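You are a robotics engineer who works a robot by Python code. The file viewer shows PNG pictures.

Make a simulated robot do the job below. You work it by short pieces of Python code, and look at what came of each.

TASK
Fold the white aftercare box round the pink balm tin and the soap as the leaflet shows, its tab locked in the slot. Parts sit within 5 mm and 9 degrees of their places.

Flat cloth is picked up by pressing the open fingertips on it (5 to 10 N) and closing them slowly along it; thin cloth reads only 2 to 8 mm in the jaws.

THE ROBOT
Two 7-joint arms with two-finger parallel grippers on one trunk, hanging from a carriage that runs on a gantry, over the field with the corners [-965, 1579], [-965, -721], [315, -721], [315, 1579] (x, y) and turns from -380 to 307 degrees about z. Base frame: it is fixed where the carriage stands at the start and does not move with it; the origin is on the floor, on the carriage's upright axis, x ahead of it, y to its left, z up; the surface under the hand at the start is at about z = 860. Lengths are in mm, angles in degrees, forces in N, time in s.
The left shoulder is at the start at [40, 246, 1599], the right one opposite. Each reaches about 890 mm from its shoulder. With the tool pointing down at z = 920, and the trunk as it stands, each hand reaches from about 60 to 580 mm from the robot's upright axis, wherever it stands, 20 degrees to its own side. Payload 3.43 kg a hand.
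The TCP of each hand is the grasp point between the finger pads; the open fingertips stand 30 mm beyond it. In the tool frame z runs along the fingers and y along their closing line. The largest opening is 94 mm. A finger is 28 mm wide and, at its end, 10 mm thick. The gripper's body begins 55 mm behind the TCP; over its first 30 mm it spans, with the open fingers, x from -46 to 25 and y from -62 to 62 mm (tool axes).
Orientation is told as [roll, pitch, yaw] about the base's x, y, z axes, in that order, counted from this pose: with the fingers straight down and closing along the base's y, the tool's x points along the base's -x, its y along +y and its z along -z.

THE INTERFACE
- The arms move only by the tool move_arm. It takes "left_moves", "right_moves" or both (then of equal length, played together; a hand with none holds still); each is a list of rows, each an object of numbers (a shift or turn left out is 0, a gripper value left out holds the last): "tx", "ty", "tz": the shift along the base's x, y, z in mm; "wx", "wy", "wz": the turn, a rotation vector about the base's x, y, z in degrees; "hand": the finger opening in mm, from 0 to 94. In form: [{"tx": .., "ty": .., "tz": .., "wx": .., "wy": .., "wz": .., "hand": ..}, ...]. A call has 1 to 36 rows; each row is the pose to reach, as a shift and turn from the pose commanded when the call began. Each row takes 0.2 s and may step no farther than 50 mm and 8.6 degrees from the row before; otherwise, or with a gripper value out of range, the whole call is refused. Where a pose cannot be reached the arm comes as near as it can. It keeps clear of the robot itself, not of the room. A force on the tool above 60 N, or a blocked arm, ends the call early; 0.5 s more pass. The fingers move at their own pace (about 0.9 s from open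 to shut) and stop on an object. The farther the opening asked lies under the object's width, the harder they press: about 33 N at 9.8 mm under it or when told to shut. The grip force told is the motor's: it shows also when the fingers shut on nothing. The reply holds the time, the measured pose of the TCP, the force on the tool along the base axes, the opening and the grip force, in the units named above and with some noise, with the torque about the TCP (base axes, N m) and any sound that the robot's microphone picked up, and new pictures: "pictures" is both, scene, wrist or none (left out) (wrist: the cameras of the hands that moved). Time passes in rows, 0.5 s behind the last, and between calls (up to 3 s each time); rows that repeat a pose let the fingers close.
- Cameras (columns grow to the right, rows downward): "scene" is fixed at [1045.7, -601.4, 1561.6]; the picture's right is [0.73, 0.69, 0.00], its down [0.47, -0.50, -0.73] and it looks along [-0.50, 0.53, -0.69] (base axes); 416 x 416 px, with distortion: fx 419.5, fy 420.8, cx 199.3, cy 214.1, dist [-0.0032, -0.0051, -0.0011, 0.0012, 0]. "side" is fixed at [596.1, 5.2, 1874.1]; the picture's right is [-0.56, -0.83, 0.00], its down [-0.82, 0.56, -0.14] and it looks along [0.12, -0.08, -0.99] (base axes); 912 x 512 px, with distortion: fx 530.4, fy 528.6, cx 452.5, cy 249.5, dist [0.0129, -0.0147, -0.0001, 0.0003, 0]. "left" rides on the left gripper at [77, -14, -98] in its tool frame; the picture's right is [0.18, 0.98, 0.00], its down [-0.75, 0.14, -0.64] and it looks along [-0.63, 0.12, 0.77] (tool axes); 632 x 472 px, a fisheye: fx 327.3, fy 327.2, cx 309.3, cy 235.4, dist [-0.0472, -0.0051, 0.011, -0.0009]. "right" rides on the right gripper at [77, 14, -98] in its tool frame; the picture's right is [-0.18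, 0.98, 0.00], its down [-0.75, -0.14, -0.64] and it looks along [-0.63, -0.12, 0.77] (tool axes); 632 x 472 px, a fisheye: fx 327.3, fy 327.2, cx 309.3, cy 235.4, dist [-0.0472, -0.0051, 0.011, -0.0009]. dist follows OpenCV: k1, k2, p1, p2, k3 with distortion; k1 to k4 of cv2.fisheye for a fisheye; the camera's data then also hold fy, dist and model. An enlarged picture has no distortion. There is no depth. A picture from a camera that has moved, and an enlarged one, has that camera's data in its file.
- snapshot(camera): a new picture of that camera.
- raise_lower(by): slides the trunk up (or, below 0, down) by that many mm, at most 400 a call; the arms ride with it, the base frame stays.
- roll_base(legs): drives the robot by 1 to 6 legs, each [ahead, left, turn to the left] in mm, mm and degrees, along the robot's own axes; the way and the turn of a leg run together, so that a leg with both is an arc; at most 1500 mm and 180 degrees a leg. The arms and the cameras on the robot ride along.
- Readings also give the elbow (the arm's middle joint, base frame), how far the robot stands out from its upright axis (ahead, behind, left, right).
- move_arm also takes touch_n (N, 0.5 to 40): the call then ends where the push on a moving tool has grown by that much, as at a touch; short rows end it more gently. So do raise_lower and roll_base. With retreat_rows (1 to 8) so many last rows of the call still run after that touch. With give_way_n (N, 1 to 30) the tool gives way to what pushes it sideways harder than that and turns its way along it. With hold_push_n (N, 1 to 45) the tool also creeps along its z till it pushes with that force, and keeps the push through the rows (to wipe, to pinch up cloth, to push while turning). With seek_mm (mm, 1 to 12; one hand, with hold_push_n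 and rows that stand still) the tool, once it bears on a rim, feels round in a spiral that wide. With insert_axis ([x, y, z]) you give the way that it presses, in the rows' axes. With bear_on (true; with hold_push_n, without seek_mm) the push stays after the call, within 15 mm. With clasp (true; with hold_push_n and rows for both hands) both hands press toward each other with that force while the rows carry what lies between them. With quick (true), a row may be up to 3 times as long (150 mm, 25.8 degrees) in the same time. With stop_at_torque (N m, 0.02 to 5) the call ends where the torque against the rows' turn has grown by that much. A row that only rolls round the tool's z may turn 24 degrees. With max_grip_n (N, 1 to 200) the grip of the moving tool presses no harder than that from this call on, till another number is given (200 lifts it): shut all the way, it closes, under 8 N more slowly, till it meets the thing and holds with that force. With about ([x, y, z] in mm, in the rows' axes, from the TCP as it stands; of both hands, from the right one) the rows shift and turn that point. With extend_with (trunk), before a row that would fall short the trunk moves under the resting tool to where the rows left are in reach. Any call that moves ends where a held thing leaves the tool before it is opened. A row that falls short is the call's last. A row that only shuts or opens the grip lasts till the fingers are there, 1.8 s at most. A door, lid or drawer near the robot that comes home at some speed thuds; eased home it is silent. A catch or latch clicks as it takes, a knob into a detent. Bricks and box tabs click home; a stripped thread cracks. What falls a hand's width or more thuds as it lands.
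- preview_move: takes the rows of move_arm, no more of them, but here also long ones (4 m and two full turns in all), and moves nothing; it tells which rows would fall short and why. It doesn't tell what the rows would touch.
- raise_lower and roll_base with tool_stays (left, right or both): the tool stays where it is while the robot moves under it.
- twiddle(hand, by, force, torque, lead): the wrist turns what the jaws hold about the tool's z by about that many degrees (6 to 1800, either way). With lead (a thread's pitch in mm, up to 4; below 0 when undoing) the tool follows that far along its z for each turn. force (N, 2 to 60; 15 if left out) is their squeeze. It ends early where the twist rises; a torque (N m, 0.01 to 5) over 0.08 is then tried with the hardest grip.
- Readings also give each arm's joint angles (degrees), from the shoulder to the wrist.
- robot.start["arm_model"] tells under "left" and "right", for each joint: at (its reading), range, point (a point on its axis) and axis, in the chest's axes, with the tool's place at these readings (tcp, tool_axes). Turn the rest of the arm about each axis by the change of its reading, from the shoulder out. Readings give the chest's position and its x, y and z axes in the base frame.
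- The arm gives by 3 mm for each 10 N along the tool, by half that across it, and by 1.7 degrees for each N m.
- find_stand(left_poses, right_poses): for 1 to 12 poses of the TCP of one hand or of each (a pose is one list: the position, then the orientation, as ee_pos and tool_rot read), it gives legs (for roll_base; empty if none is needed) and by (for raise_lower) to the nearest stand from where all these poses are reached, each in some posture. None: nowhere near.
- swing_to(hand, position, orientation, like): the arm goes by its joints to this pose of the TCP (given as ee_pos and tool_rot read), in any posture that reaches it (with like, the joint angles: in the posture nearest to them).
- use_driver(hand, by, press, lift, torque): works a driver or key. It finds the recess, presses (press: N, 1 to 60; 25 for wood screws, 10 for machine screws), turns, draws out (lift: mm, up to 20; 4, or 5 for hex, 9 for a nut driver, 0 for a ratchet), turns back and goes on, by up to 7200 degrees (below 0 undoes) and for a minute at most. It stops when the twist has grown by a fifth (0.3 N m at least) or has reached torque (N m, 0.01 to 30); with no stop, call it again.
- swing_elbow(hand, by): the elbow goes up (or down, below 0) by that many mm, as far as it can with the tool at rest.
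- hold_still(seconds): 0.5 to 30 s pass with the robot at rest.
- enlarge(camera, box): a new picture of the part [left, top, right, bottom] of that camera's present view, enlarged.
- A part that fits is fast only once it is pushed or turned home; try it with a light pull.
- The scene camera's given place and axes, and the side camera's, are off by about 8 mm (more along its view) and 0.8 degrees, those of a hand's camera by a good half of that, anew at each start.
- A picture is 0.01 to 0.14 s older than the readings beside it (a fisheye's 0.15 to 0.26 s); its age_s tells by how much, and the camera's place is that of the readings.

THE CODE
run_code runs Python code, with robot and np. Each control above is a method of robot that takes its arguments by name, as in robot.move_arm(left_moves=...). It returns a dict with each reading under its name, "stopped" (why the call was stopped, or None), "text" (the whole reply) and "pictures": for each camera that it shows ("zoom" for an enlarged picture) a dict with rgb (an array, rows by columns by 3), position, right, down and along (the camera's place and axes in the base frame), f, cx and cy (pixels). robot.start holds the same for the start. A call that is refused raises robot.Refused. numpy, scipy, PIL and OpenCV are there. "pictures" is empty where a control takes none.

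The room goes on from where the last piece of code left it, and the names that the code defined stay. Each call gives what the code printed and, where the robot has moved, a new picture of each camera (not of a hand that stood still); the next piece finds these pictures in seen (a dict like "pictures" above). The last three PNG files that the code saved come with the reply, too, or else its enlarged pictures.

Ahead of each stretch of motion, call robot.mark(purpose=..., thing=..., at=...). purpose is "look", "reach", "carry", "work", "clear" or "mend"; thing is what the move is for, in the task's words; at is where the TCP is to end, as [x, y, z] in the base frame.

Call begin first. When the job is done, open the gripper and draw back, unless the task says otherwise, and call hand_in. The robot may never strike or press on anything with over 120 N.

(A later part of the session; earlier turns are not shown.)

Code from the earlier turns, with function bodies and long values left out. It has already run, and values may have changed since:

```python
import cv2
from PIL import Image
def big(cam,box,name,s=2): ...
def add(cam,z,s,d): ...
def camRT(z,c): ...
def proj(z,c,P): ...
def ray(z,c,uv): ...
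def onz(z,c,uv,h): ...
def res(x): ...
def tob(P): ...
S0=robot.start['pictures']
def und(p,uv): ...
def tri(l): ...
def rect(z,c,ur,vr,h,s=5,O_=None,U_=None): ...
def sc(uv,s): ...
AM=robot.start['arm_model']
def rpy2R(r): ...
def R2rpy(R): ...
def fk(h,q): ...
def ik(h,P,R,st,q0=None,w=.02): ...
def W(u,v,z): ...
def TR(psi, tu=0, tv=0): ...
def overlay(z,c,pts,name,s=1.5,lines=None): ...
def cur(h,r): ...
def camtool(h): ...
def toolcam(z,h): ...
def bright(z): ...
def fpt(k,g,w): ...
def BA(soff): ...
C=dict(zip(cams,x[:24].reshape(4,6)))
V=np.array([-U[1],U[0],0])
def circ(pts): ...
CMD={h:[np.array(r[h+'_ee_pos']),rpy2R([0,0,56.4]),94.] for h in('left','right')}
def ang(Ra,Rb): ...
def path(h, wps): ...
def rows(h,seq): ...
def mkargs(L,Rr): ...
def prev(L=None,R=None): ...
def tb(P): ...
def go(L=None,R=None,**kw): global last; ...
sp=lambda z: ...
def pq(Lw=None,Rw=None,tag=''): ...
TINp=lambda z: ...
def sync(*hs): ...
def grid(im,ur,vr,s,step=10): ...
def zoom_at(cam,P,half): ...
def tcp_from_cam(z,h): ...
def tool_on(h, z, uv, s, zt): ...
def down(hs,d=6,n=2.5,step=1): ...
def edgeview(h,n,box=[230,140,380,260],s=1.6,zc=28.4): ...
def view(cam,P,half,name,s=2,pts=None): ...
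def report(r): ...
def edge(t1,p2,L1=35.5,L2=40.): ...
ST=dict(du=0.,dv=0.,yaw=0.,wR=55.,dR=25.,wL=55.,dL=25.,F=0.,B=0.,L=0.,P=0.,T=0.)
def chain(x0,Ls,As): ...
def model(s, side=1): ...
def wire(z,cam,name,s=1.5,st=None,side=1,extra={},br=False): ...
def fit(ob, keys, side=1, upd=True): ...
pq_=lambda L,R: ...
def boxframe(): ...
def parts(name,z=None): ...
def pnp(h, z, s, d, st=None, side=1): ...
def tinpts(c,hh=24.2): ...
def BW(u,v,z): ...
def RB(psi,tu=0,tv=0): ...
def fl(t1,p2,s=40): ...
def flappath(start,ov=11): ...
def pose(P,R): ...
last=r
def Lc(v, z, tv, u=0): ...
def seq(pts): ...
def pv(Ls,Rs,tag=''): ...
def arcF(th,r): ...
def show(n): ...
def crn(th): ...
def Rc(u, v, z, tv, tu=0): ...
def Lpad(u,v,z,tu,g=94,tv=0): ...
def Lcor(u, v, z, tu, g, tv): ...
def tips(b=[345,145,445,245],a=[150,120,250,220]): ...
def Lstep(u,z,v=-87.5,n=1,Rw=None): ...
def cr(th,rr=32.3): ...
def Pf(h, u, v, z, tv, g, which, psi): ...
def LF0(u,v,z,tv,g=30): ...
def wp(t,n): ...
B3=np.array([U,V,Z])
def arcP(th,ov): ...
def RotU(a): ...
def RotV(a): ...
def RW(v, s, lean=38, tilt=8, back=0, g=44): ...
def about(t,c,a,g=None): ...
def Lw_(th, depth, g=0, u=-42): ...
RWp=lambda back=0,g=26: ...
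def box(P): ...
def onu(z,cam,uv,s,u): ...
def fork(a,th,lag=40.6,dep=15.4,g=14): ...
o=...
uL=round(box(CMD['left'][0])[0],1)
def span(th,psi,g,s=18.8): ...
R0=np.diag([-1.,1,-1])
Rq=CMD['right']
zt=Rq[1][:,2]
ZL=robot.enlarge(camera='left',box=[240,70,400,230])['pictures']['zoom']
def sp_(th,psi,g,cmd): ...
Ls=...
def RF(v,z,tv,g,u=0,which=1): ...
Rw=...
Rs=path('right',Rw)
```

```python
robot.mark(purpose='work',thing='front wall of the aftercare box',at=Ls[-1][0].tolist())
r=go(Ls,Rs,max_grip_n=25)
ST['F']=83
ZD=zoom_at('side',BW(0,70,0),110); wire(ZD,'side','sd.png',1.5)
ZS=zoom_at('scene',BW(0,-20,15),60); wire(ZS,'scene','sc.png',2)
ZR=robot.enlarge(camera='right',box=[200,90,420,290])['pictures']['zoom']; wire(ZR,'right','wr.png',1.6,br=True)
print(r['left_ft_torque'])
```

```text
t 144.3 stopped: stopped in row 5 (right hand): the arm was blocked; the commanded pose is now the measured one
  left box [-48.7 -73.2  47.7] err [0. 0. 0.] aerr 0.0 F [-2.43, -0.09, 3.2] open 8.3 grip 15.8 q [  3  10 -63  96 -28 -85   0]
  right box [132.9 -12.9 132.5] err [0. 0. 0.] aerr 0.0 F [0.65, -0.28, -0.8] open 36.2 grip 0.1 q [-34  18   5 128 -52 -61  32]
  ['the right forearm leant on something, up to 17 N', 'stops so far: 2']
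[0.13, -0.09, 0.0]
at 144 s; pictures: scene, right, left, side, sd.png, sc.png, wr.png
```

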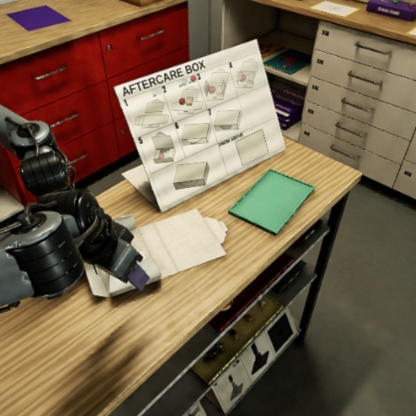

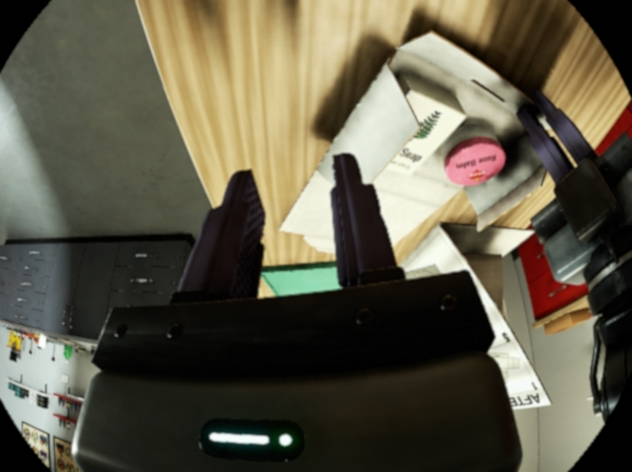

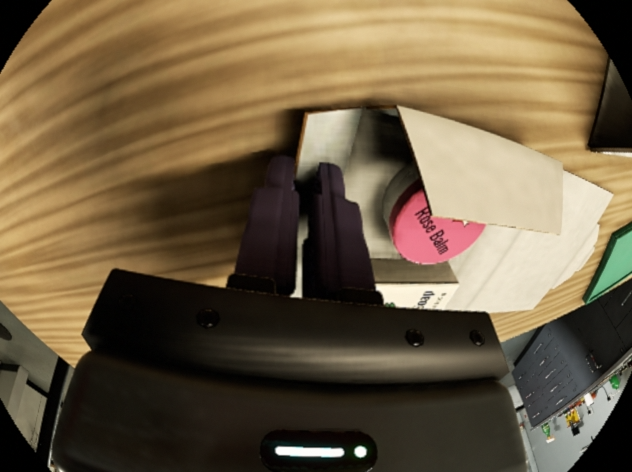

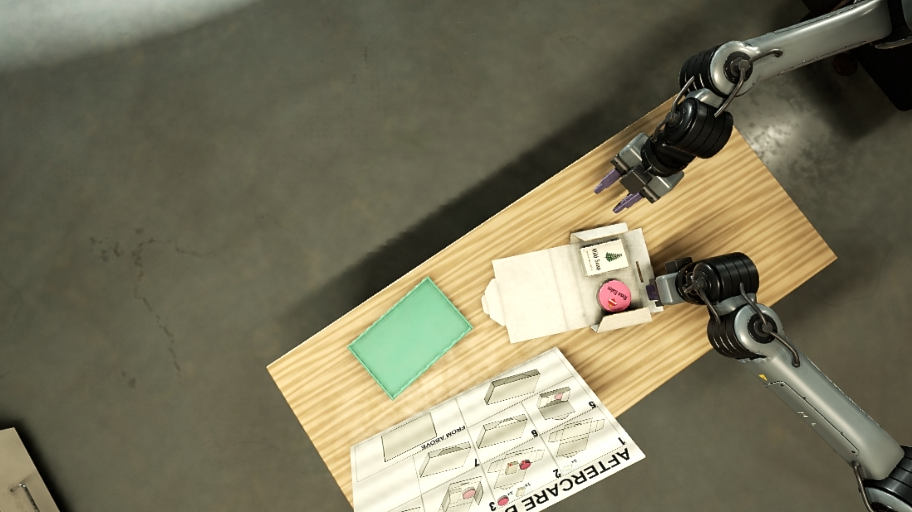

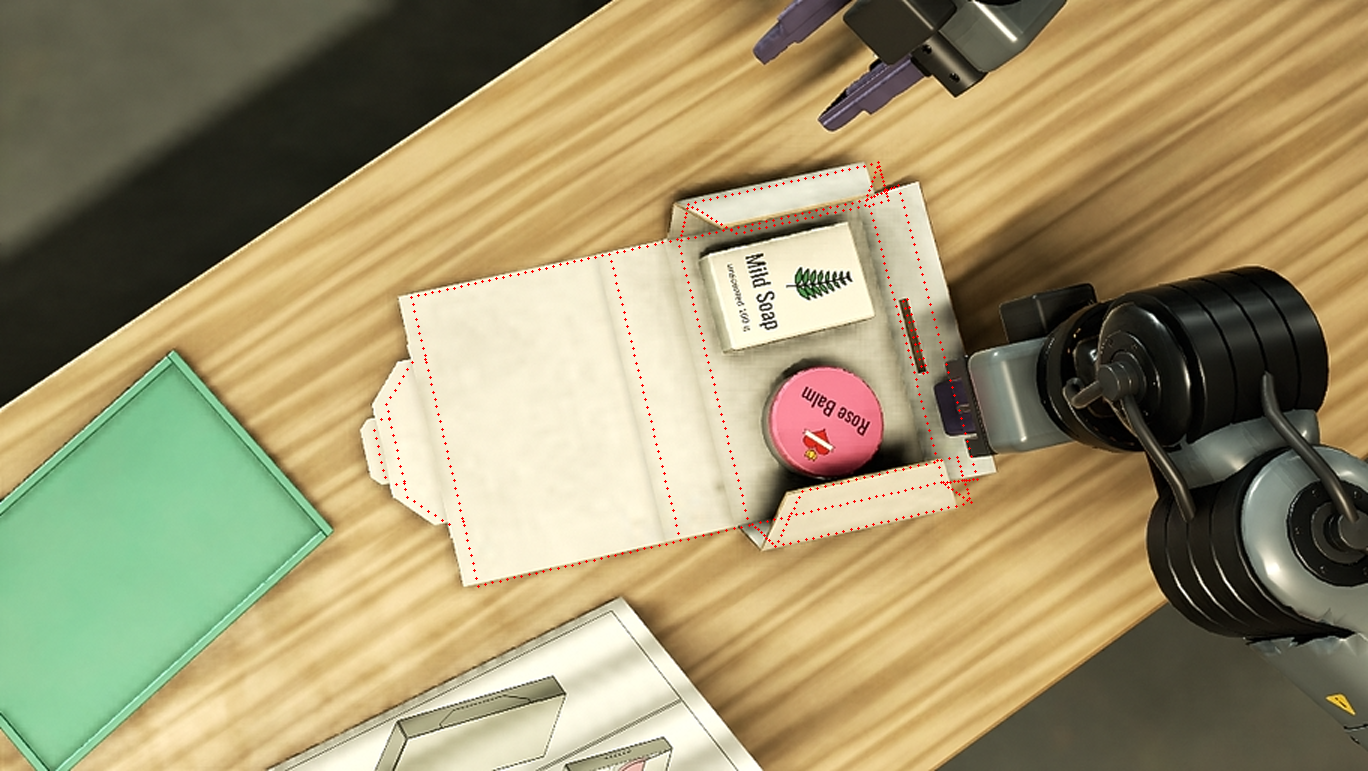

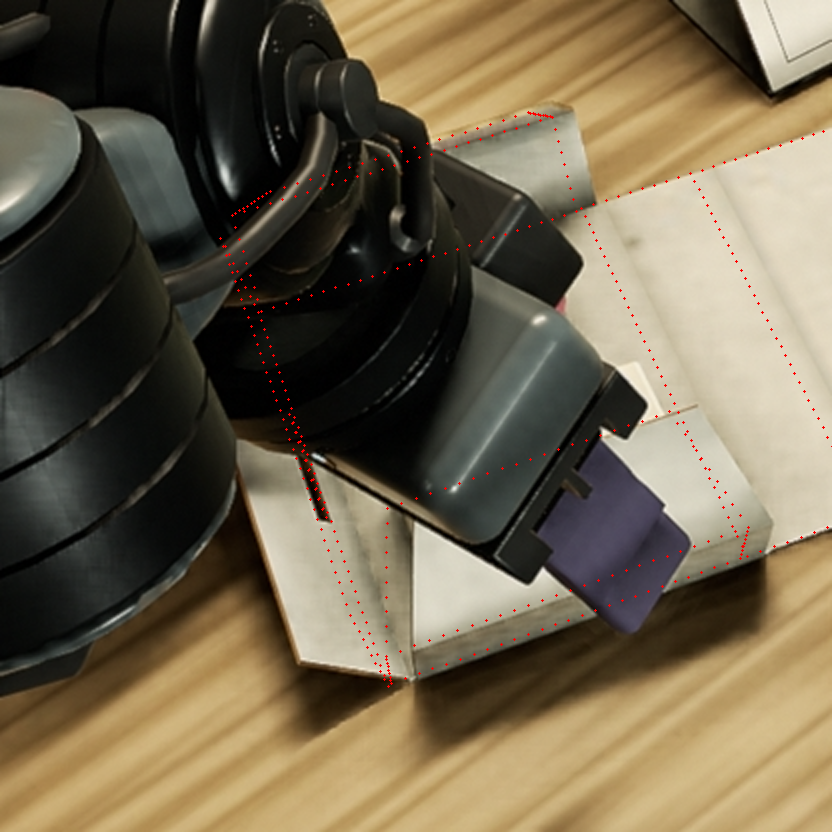

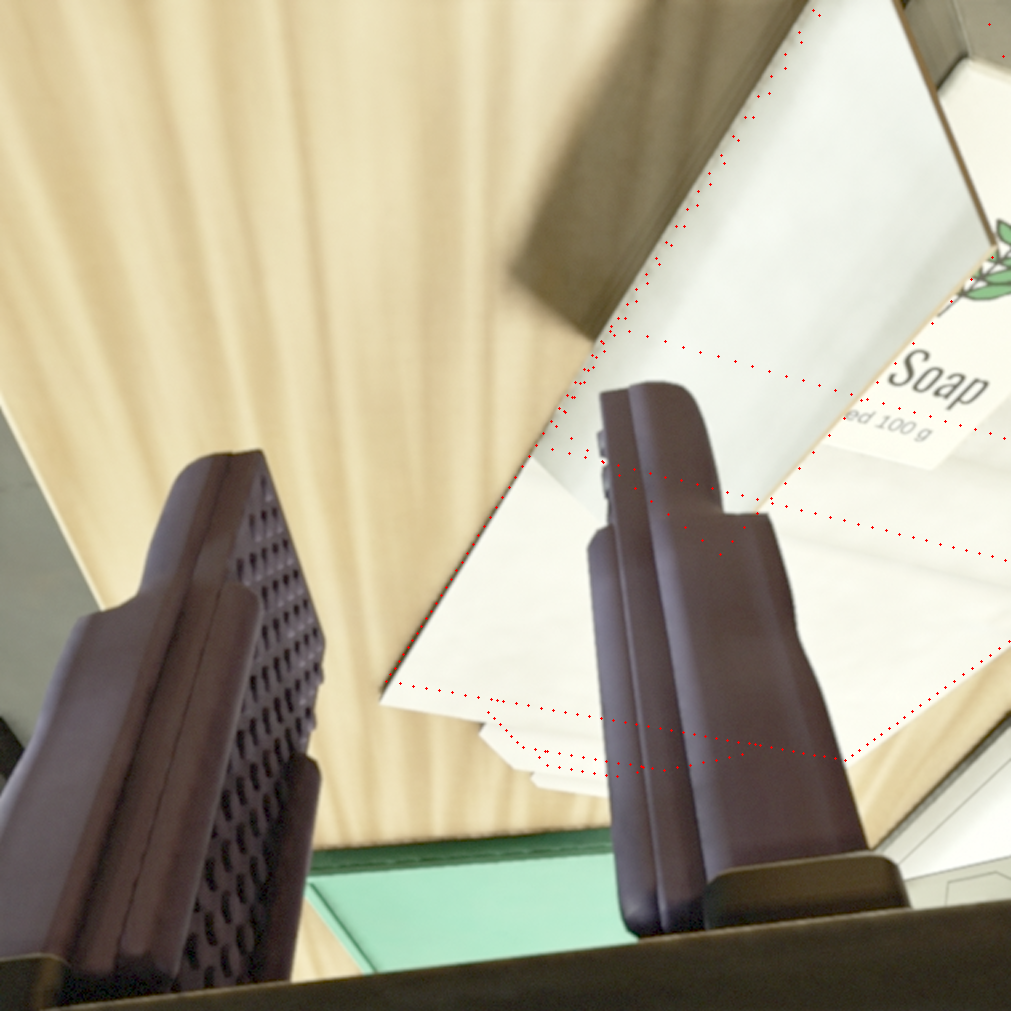

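```python
print(last['text'])
def armpts(h,r=None):
    r=r or last; q=np.array(r[h+'_joint angles']); p,R,pts=fk(h,q); A=np.array(r['chest axes']).T
    return pts@A.T+np.array(r['chest position'])
print(np.round(armpts('right'))); print(np.round([box(p) for p in armpts('right')])); print(np.round([box(p) for p in armpts('left')]))
print(AM['right']['range'])
za=robot.enlarge(camera='side',box=[660,0,912,200])['pictures']['zoom']; Image.fromarray(bright(za)['rgb']).save('a.png')
ZL=robot.enlarge(camera='left',box=[250,80,390,220])['pictures']['zoom']; Image.fromarray(cv2.resize(bright(ZL)['rgb'],None,fx=1.5,fy=1.5)).save('wl.png')
ZR=robot.enlarge(camera='right',box=[380,15,600,190])['pictures']['zoom']; Image.fromarray(cv2.resize(bright(ZR)['rgb'],None,fx=1.5,fy=1.5)).save('wr.png')
```

```text
clock: 144.3
left_ee_pos: [433.8, -348.7, 906.8]
left_tool_rot: [5.5, 0.1, -21.9]
left_ft_force: [-2.3, 0.8, 3.2]
left_ft_torque: [0.13, -0.09, 0.0]
left_opening: 8.3
left_finger_force: 15.8
left_joint angles: [3.0, 9.9, -63.2, 95.8, -28.2, -85.1, -0.2]
left_elbow: [75.3, -374.7, 1141.2]
right_ee_pos: [624.9, -358.9, 991.6]
right_tool_rot: [-2.6, -21.5, 100.2]
right_ft_force: [0.5, -0.5, -0.8]
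right_ft_torque: [0.02, 0.02, -0.04]
right_opening: 36.2
right_finger_force: 0.1
right_joint angles: [-34.2, 18.0, 4.9, 127.9, -51.9, -60.9, 32.5]
right_elbow: [604.2, -768.1, 1198.7]
left joints allow a turn about the tool's z of: [280.0, -240.0]
right joints allow a turn about the tool's z of: [70.0, -240.0]
the right forearm leant on something, up to 17 N
trunk travel left (down, up): [-633.0, 148.0]
robot x, y, heading: [311.5, -538.8, 69.9]
stands out: [309.0, 182.0, 347.0, 418.0]
chest position: [309.8, -538.8, 1480.2]
chest axes: [[0.3417, 0.9398, 0.0], [-0.9398, 0.3417, 0.0005], [0.0004, -0.0001, 1.0]]
stops so far: 2
stopped in row 5 (right hand): the arm was blocked; the commanded pose is now the measured one
[[ 486. -560. 1480.]
 [ 555. -585. 1480.]
 [ 566. -647. 1400.]
 [ 603. -768. 1197.]
 [ 675. -492. 1183.]
 [ 628. -431. 1168.]
 [ 627. -411. 1117.]]
[[  86. -249.  621.]
 [ 159. -246.  621.]
 [ 192. -300.  541.]
 [ 271. -398.  338.]
 [ 235. -115.  324.]
 [ 170.  -76.  309.]
 [ 161.  -58.  258.]]
[[-260. -261.  621.]
 [-333. -263.  621.]
 [-351. -258.  521.]
 [-365. -232.  284.]
 [-120.  -93.  244.]
 [ -42.  -92.  238.]
 [ -42.  -87.  183.]]
[[-66.0, 170.0], [-23.0, 147.0], [-147.0, 147.0], [2.0, 144.0], [-84.0, 84.0], [-115.0, 115.0], [-172.0, 172.0]]
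at 144 s; pictures: a.png, wl.png, wr.png
```

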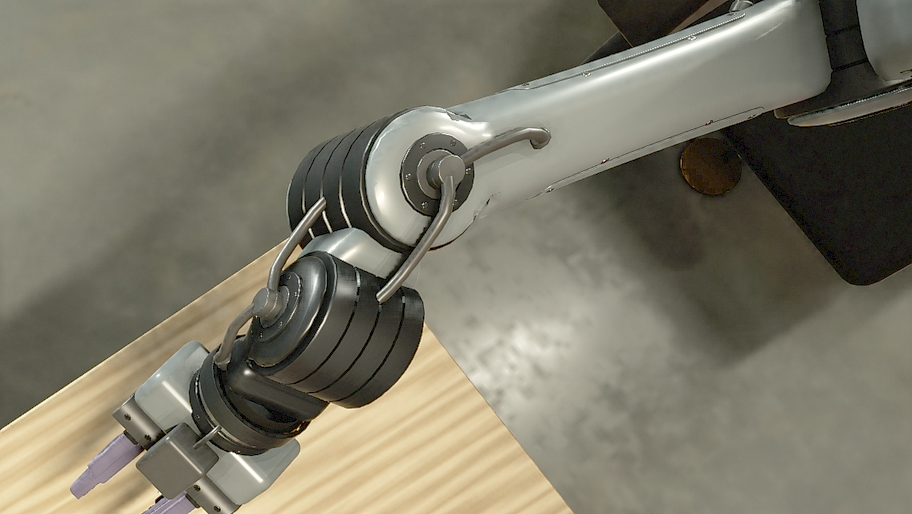

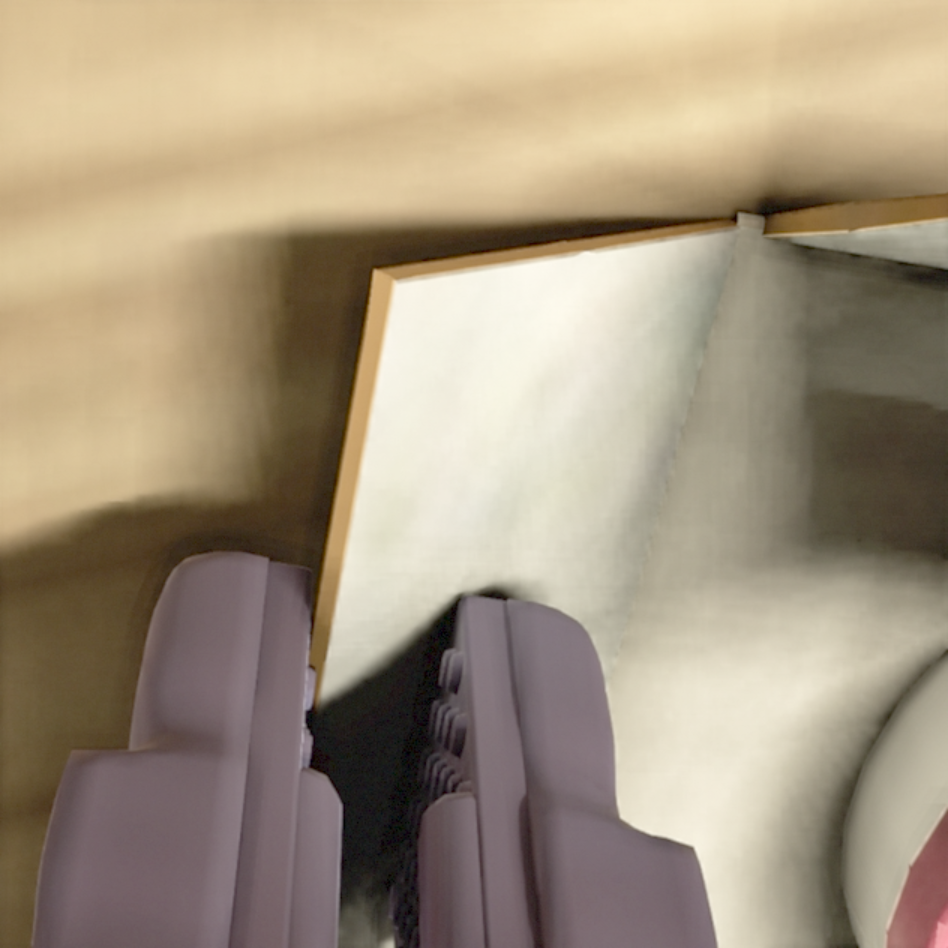

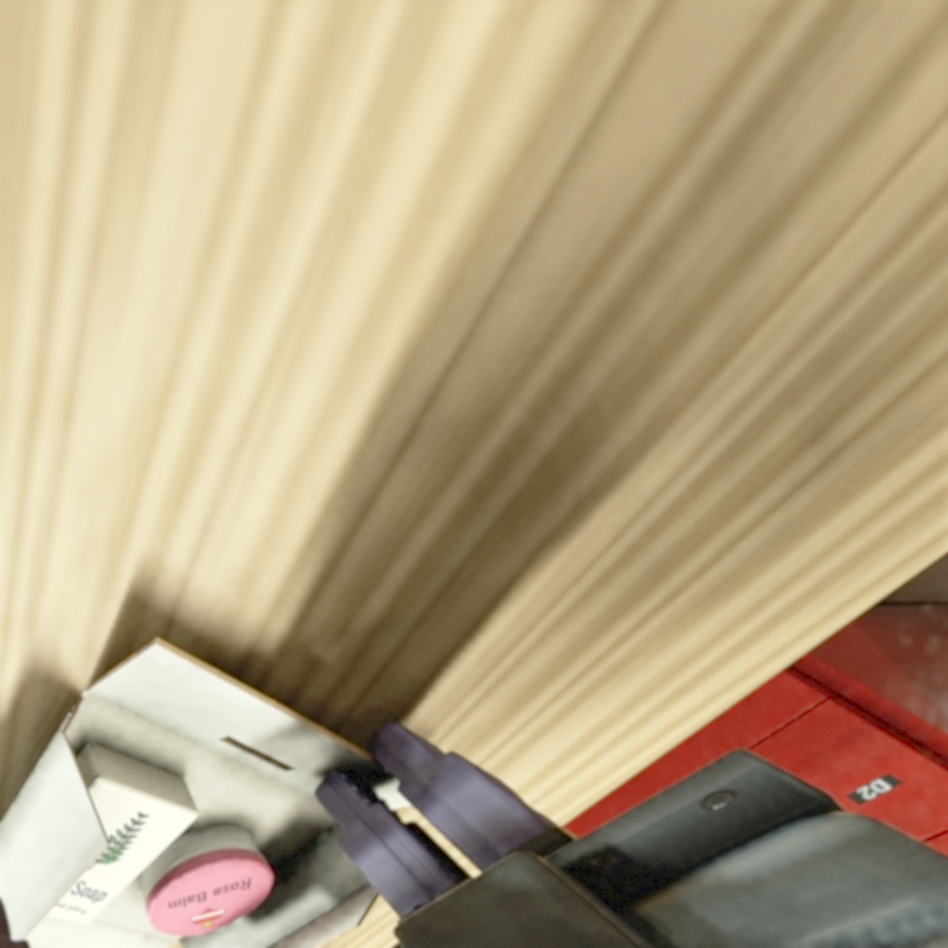

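```python
im=S0['side']['rgb'][0:200,620:912].astype(float); im=255*(im/255)**.5
Image.fromarray(cv2.resize(im.astype(np.uint8),None,fx=4,fy=4,interpolation=cv2.INTER_CUBIC)).save('a.png')
im=za['rgb'].astype(float); Image.fromarray((255*(im/255)**.5).astype(np.uint8)).save('b.png')
for uv in[(712,103),(805,22),(845,65),(880,100),(830,45)]:
    print(uv,[np.round(onz(S0['side'],C['side'],uv,h)[:2]).tolist() for h in(0,300,600,900,1100,1200)])
print([np.round(proj(S0['side'],C['side'],p)[0]) for p in armpts('right')])
Image.fromarray(np.hstack([S0['left']['rgb'],S0['right']['rgb']])).save('c.png')
```

```text
(712, 103) [[723.0, -1263.0], [704.0, -1060.0], [684.0, -856.0], [665.0, -652.0], [652.0, -516.0], [646.0, -448.0]]
(805, 22) [[780.0, -1760.0], [751.0, -1476.0], [723.0, -1193.0], [694.0, -909.0], [675.0, -720.0], [666.0, -626.0]]
(845, 65) [[560.0, -1774.0], [567.0, -1488.0], [574.0, -1202.0], [580.0, -917.0], [585.0, -726.0], [587.0, -631.0]]
(880, 100) [[380.0, -1793.0], [416.0, -1504.0], [451.0, -1215.0], [487.0, -926.0], [511.0, -734.0], [523.0, -638.0]]
(830, 45) [[654.0, -1779.0], [646.0, -1492.0], [637.0, -1206.0], [629.0, -919.0], [624.0, -728.0], [621.0, -632.0]]
[array([1121.,   40.]), array([1084.,  -41.]), array([1024.,  -26.]), array([912.,   5.]), array([718.,  74.]), array([699., 129.]), array([672., 149.])]
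at 144 s; pictures: a.png, b.png, c.png
```

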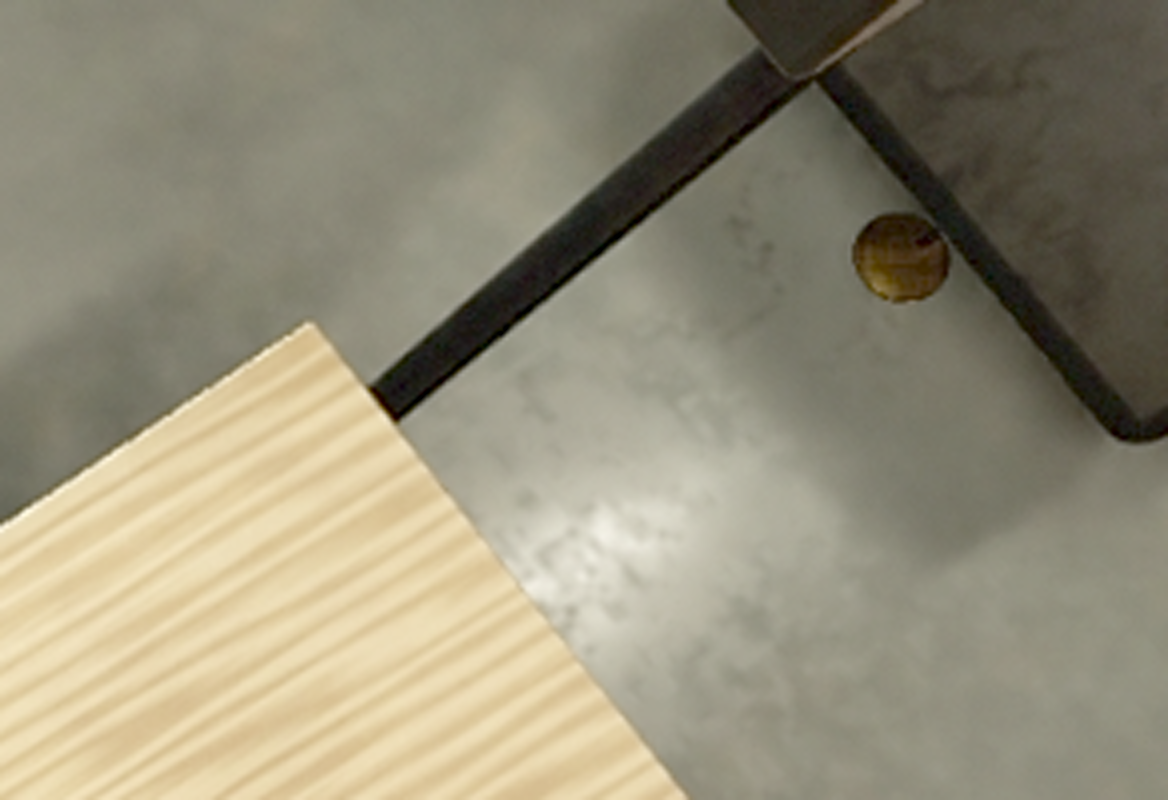

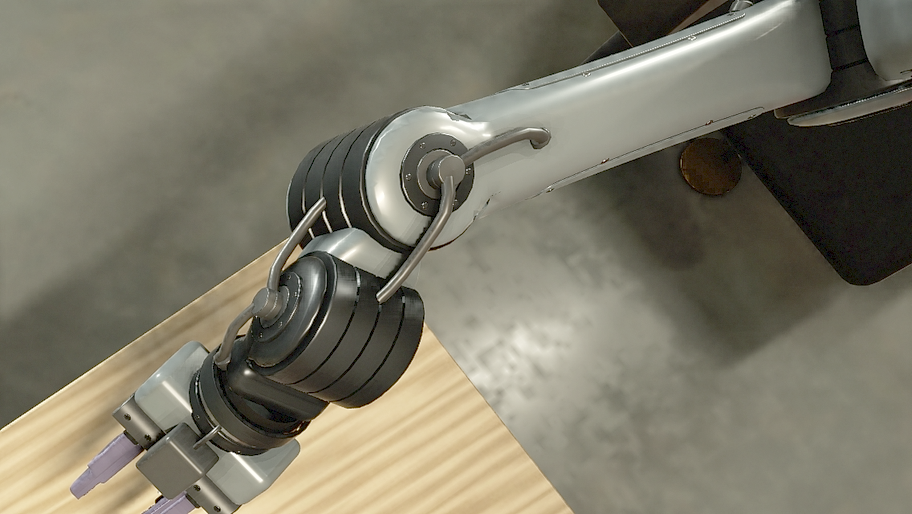

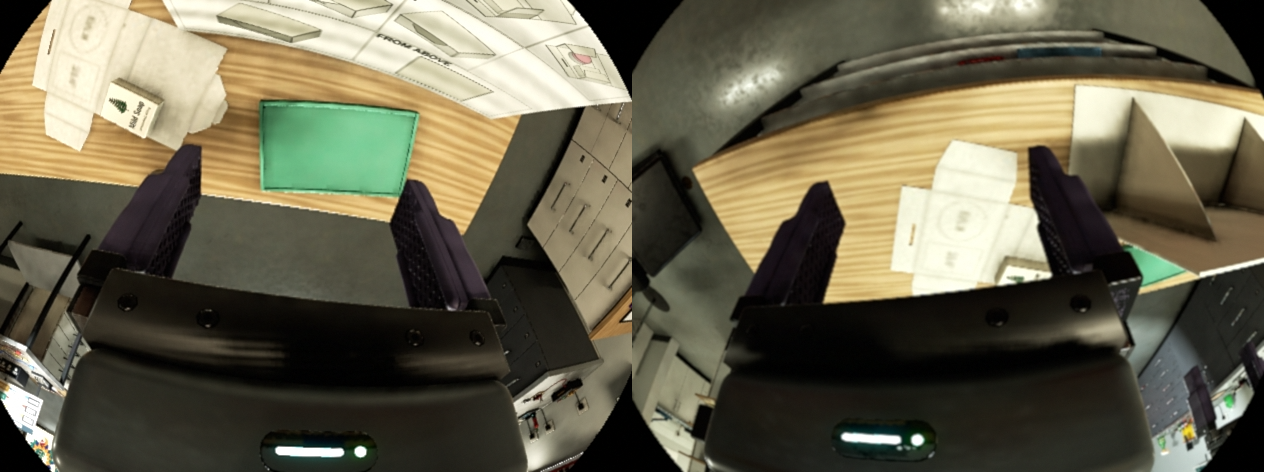

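```python
now=robot.snapshot(camera='side')['pictures']['side']
f=lambda im: cv2.resize((255*(im[0:130,690:912]/255.)**.5).astype(np.uint8),None,fx=5,fy=5,interpolation=cv2.INTER_CUBIC)
Image.fromarray(np.vstack([f(S0['side']['rgb']),f(now['rgb'])])).save('a.png')
print(np.round(box(np.array([668,-655,1150.]))))
```

```text
[ 290. -269.  291.]
at 144 s; pictures: a.png
```

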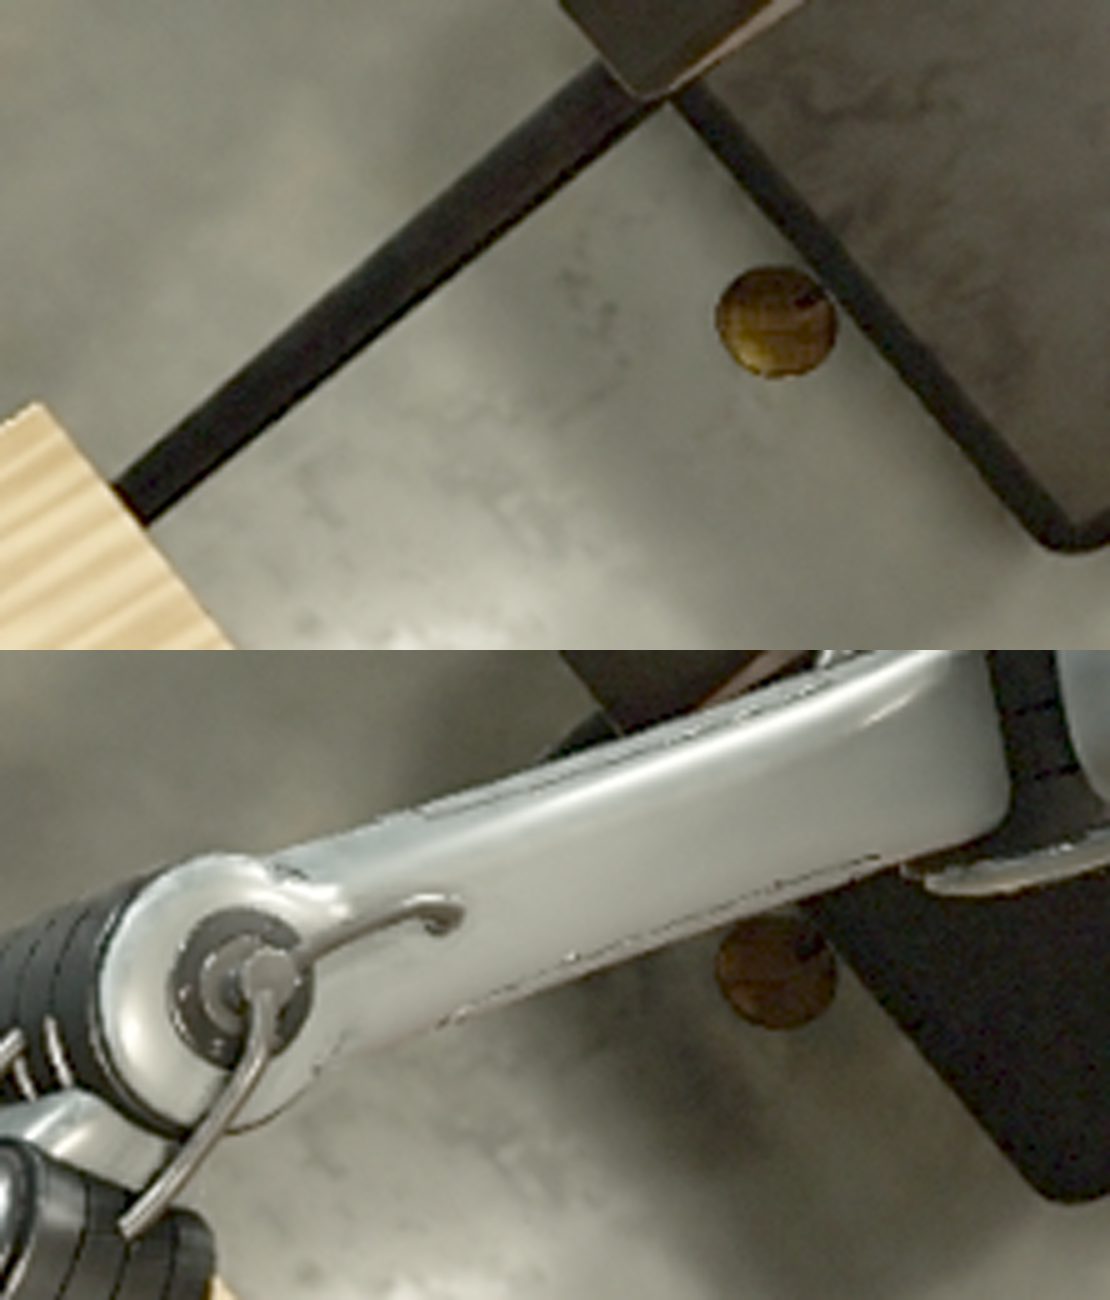

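```python
ST['F']=40
o=fit([('side',ZD,1.5,{'LR':(398,297),'LL':(464,586),'FR':(919,182),'FL':(997,472),'SRi':(900,300),'SLi':(918,373)}),('left',ZL,1.5,{'FL':(394,281),'GL':(738,228)}),('scene',ZS,2,{'FR':(303,660),'GR':(411,677)})],['du','dv','yaw','F'])
M=model(ST); P,Rt=tcp_from_cam(ZL,'left'); print([np.round(Rt.T@(M[k]-P),1) for k in('FL','FR','GL','GR')])
wire(ZL,'left','wl.png',1.5,br=True); wire(ZS,'scene','sc.png',2)
print(box(CMD['left'][0]),box(CMD['left'][0]+30.8*CMD['left'][1][:,2]),ang(CMD['left'][1],RB(0,0,5)))
```

```text
{'du': -5.6, 'dv': 5.7, 'yaw': -0.6, 'F': 41.6} rms mm 0.46
[array([38.1, -3. , 23.1]), array([-121.7,   -2.9,   22.8]), array([38.1, 21.9, 49.9]), array([-121.8,   22.1,   49.6])]
[-42.3 -79.3  47.7] [-42.4 -76.4  17. ] 0.5212419589437087
at 144 s; pictures: wl.png, sc.png
```

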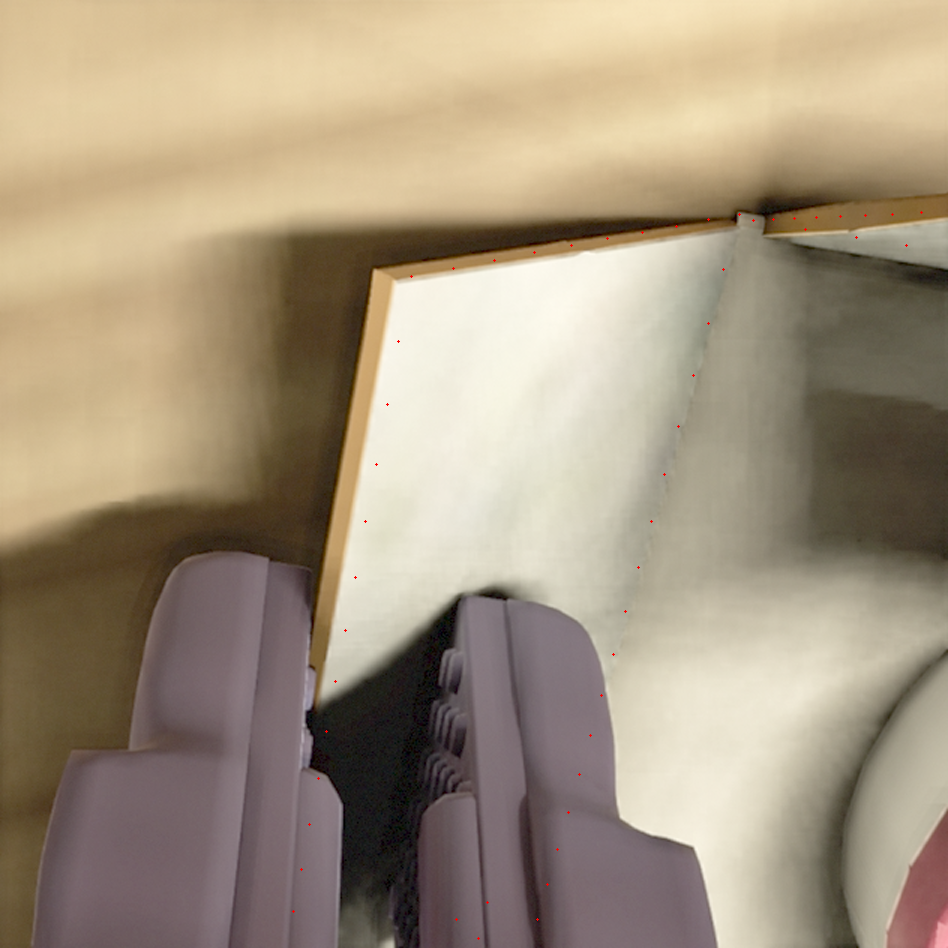

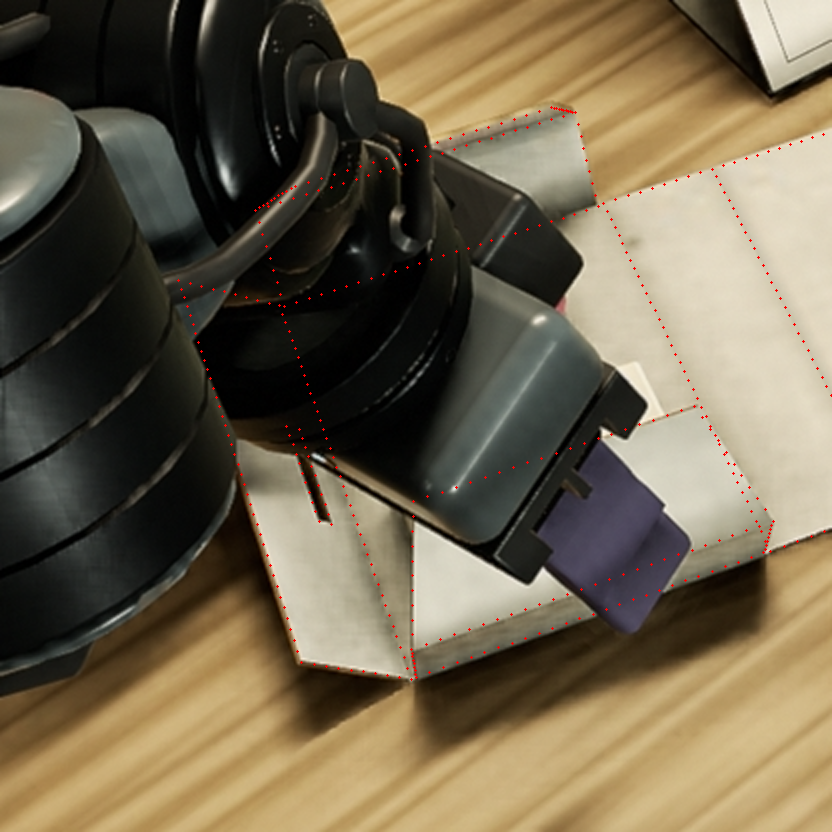

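```python
uL=round(box(CMD['left'][0])[0],1)
off=CMD['left'][0]-span(41.6,84.6,8.3,26.4)[0]; print(B3@off)
def sp2(th,psi,s,cmd=0):
    al=np.radians(psi-th); g=(36.6-s)*np.sin(al)+1.9*np.cos(al)-1; p,R=span(th,psi,g,s); return (p+off*.7,R,cmd)
Ls=[(CMD['left'][0],CMD['left'][1],0)]+[sp2(*x) for x in [(42,82,26.3),(42.5,76,26),(44,69,25.6),(46,62,25.2),(49,56,24.8),(52,52,24.6),(52,52,24.6),(52,52,24.6)]]
print(np.round([box(x[0]) for x in Ls],1).tolist())
robot.mark(purpose='mend',thing='front wall of the aftercare box',at=Ls[-1][0].tolist())
pv(Ls,None)
r=go(Ls,max_grip_n=14)
ZL=robot.enlarge(camera='left',box=[250,80,390,220])['pictures']['zoom']; wire(ZL,'left','wl.png',1.5,st=dict(ST,F=52),br=True)
```

```text
[ 0.   2.3 -1.7]
[[-42.3, -79.3, 47.7], [-42.3, -80.6, 48.0], [-42.3, -83.0, 47.0], [-42.3, -85.2, 45.8], [-42.3, -86.9, 44.5], [-42.3, -87.5, 43.7], [-42.3, -87.5, 43.4], [-42.3, -87.5, 43.4], [-42.3, -87.5, 43.4]]
 | every row is in reach
t 146.4 stopped: None
  left box [-48.9 -81.6  41.7] err [-0.1 -0.3 -1.7] aerr 0.3 Fmean [0.3, 0.13, 0.15] open 3.2 grip 12.4 q [  41    3 -128   94    2  -89   35]
  right box [133.1 -13.4 132.4] err [ 0.2 -0.5 -0.1] aerr 0.1 Fmean [0.0, 0.22, 0.04] open 36.2 grip 0.0 q [-34  18   5 128 -52 -61  33]
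  ['the right forearm leant on something, up to 4 N', 'stops so far: 2']
at 146 s; pictures: scene, left, side, wl.png
```

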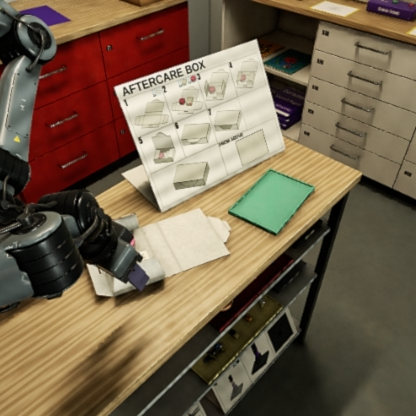

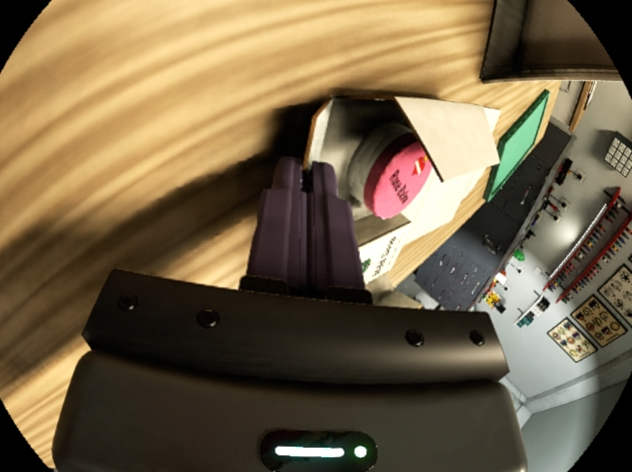

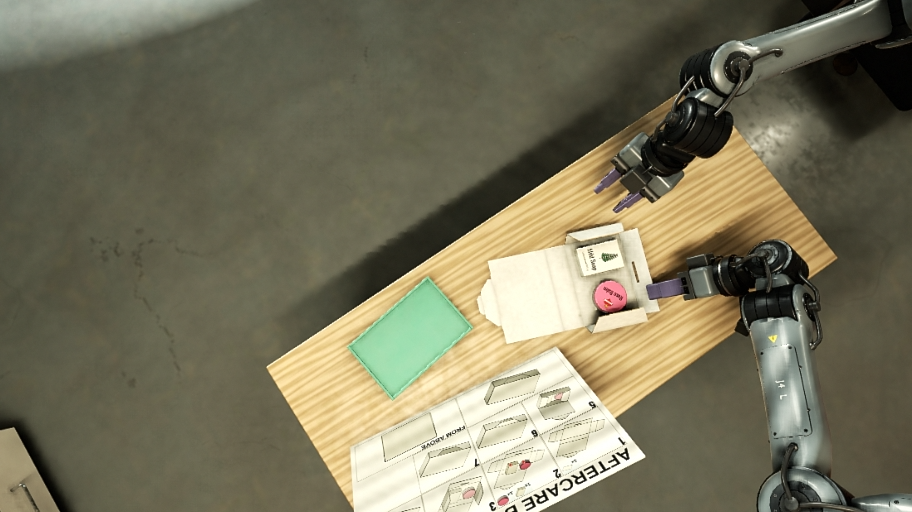

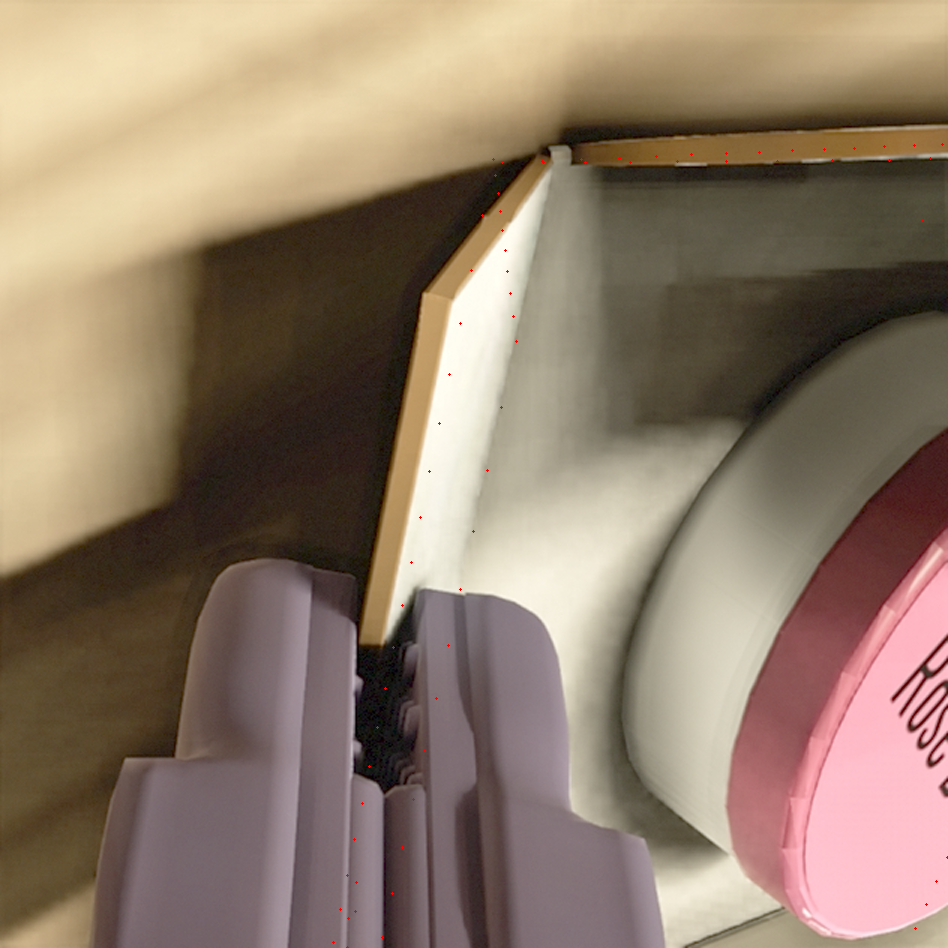

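```python
robot.mark(purpose='mend',thing='take the right forearm off the post, on the way to the lid',at=BW(40,150,105).tolist())
p0=box(CMD['right'][0]); print(p0)
Rw=[(BW(p0[0]-25,p0[1]+4,p0[2]),None,None,1),(BW(70,25,130),None,None,2),(BW(40,150,105),None,None,4)]
pq(None,Rw)
r=go(None,path('right',Rw))
print(np.round([box(p) for p in armpts('right')]))
ZD=zoom_at('side',BW(0,70,0),110); wire(ZD,'side','sd.png',1.5)
ZS=zoom_at('scene',BW(0,-20,15),60); wire(ZS,'scene','sc.png',2)
```

```text
[138.7 -17.2 132.5]
 | every row is in reach
t 148.3 stopped: None
  left box [-48.8 -81.3  42. ] err [ 0.   0.1 -1.4] aerr 0.2 F [-0.36, 1.47, 0.6] open 3.2 grip 11.7 q [  41    3 -128   94    2  -89   35]
  right box [ 38.6 153.4 103. ] err [ 2.6 -1.9 -2. ] aerr 0.1 F [0.05, -0.41, -0.3] open 36.2 grip 0.0 q [ -3  10 -12 100 -37 -70  23]
  ['stops so far: 2']
[[  86. -256.  621.]
 [ 159. -253.  621.]
 [ 176. -258.  521.]
 [ 208. -238.  285.]
 [ 134.   37.  281.]
 [  72.   85.  280.]
 [  63.  103.  229.]]
at 148 s; pictures: scene, right, side, sd.png, sc.png
```

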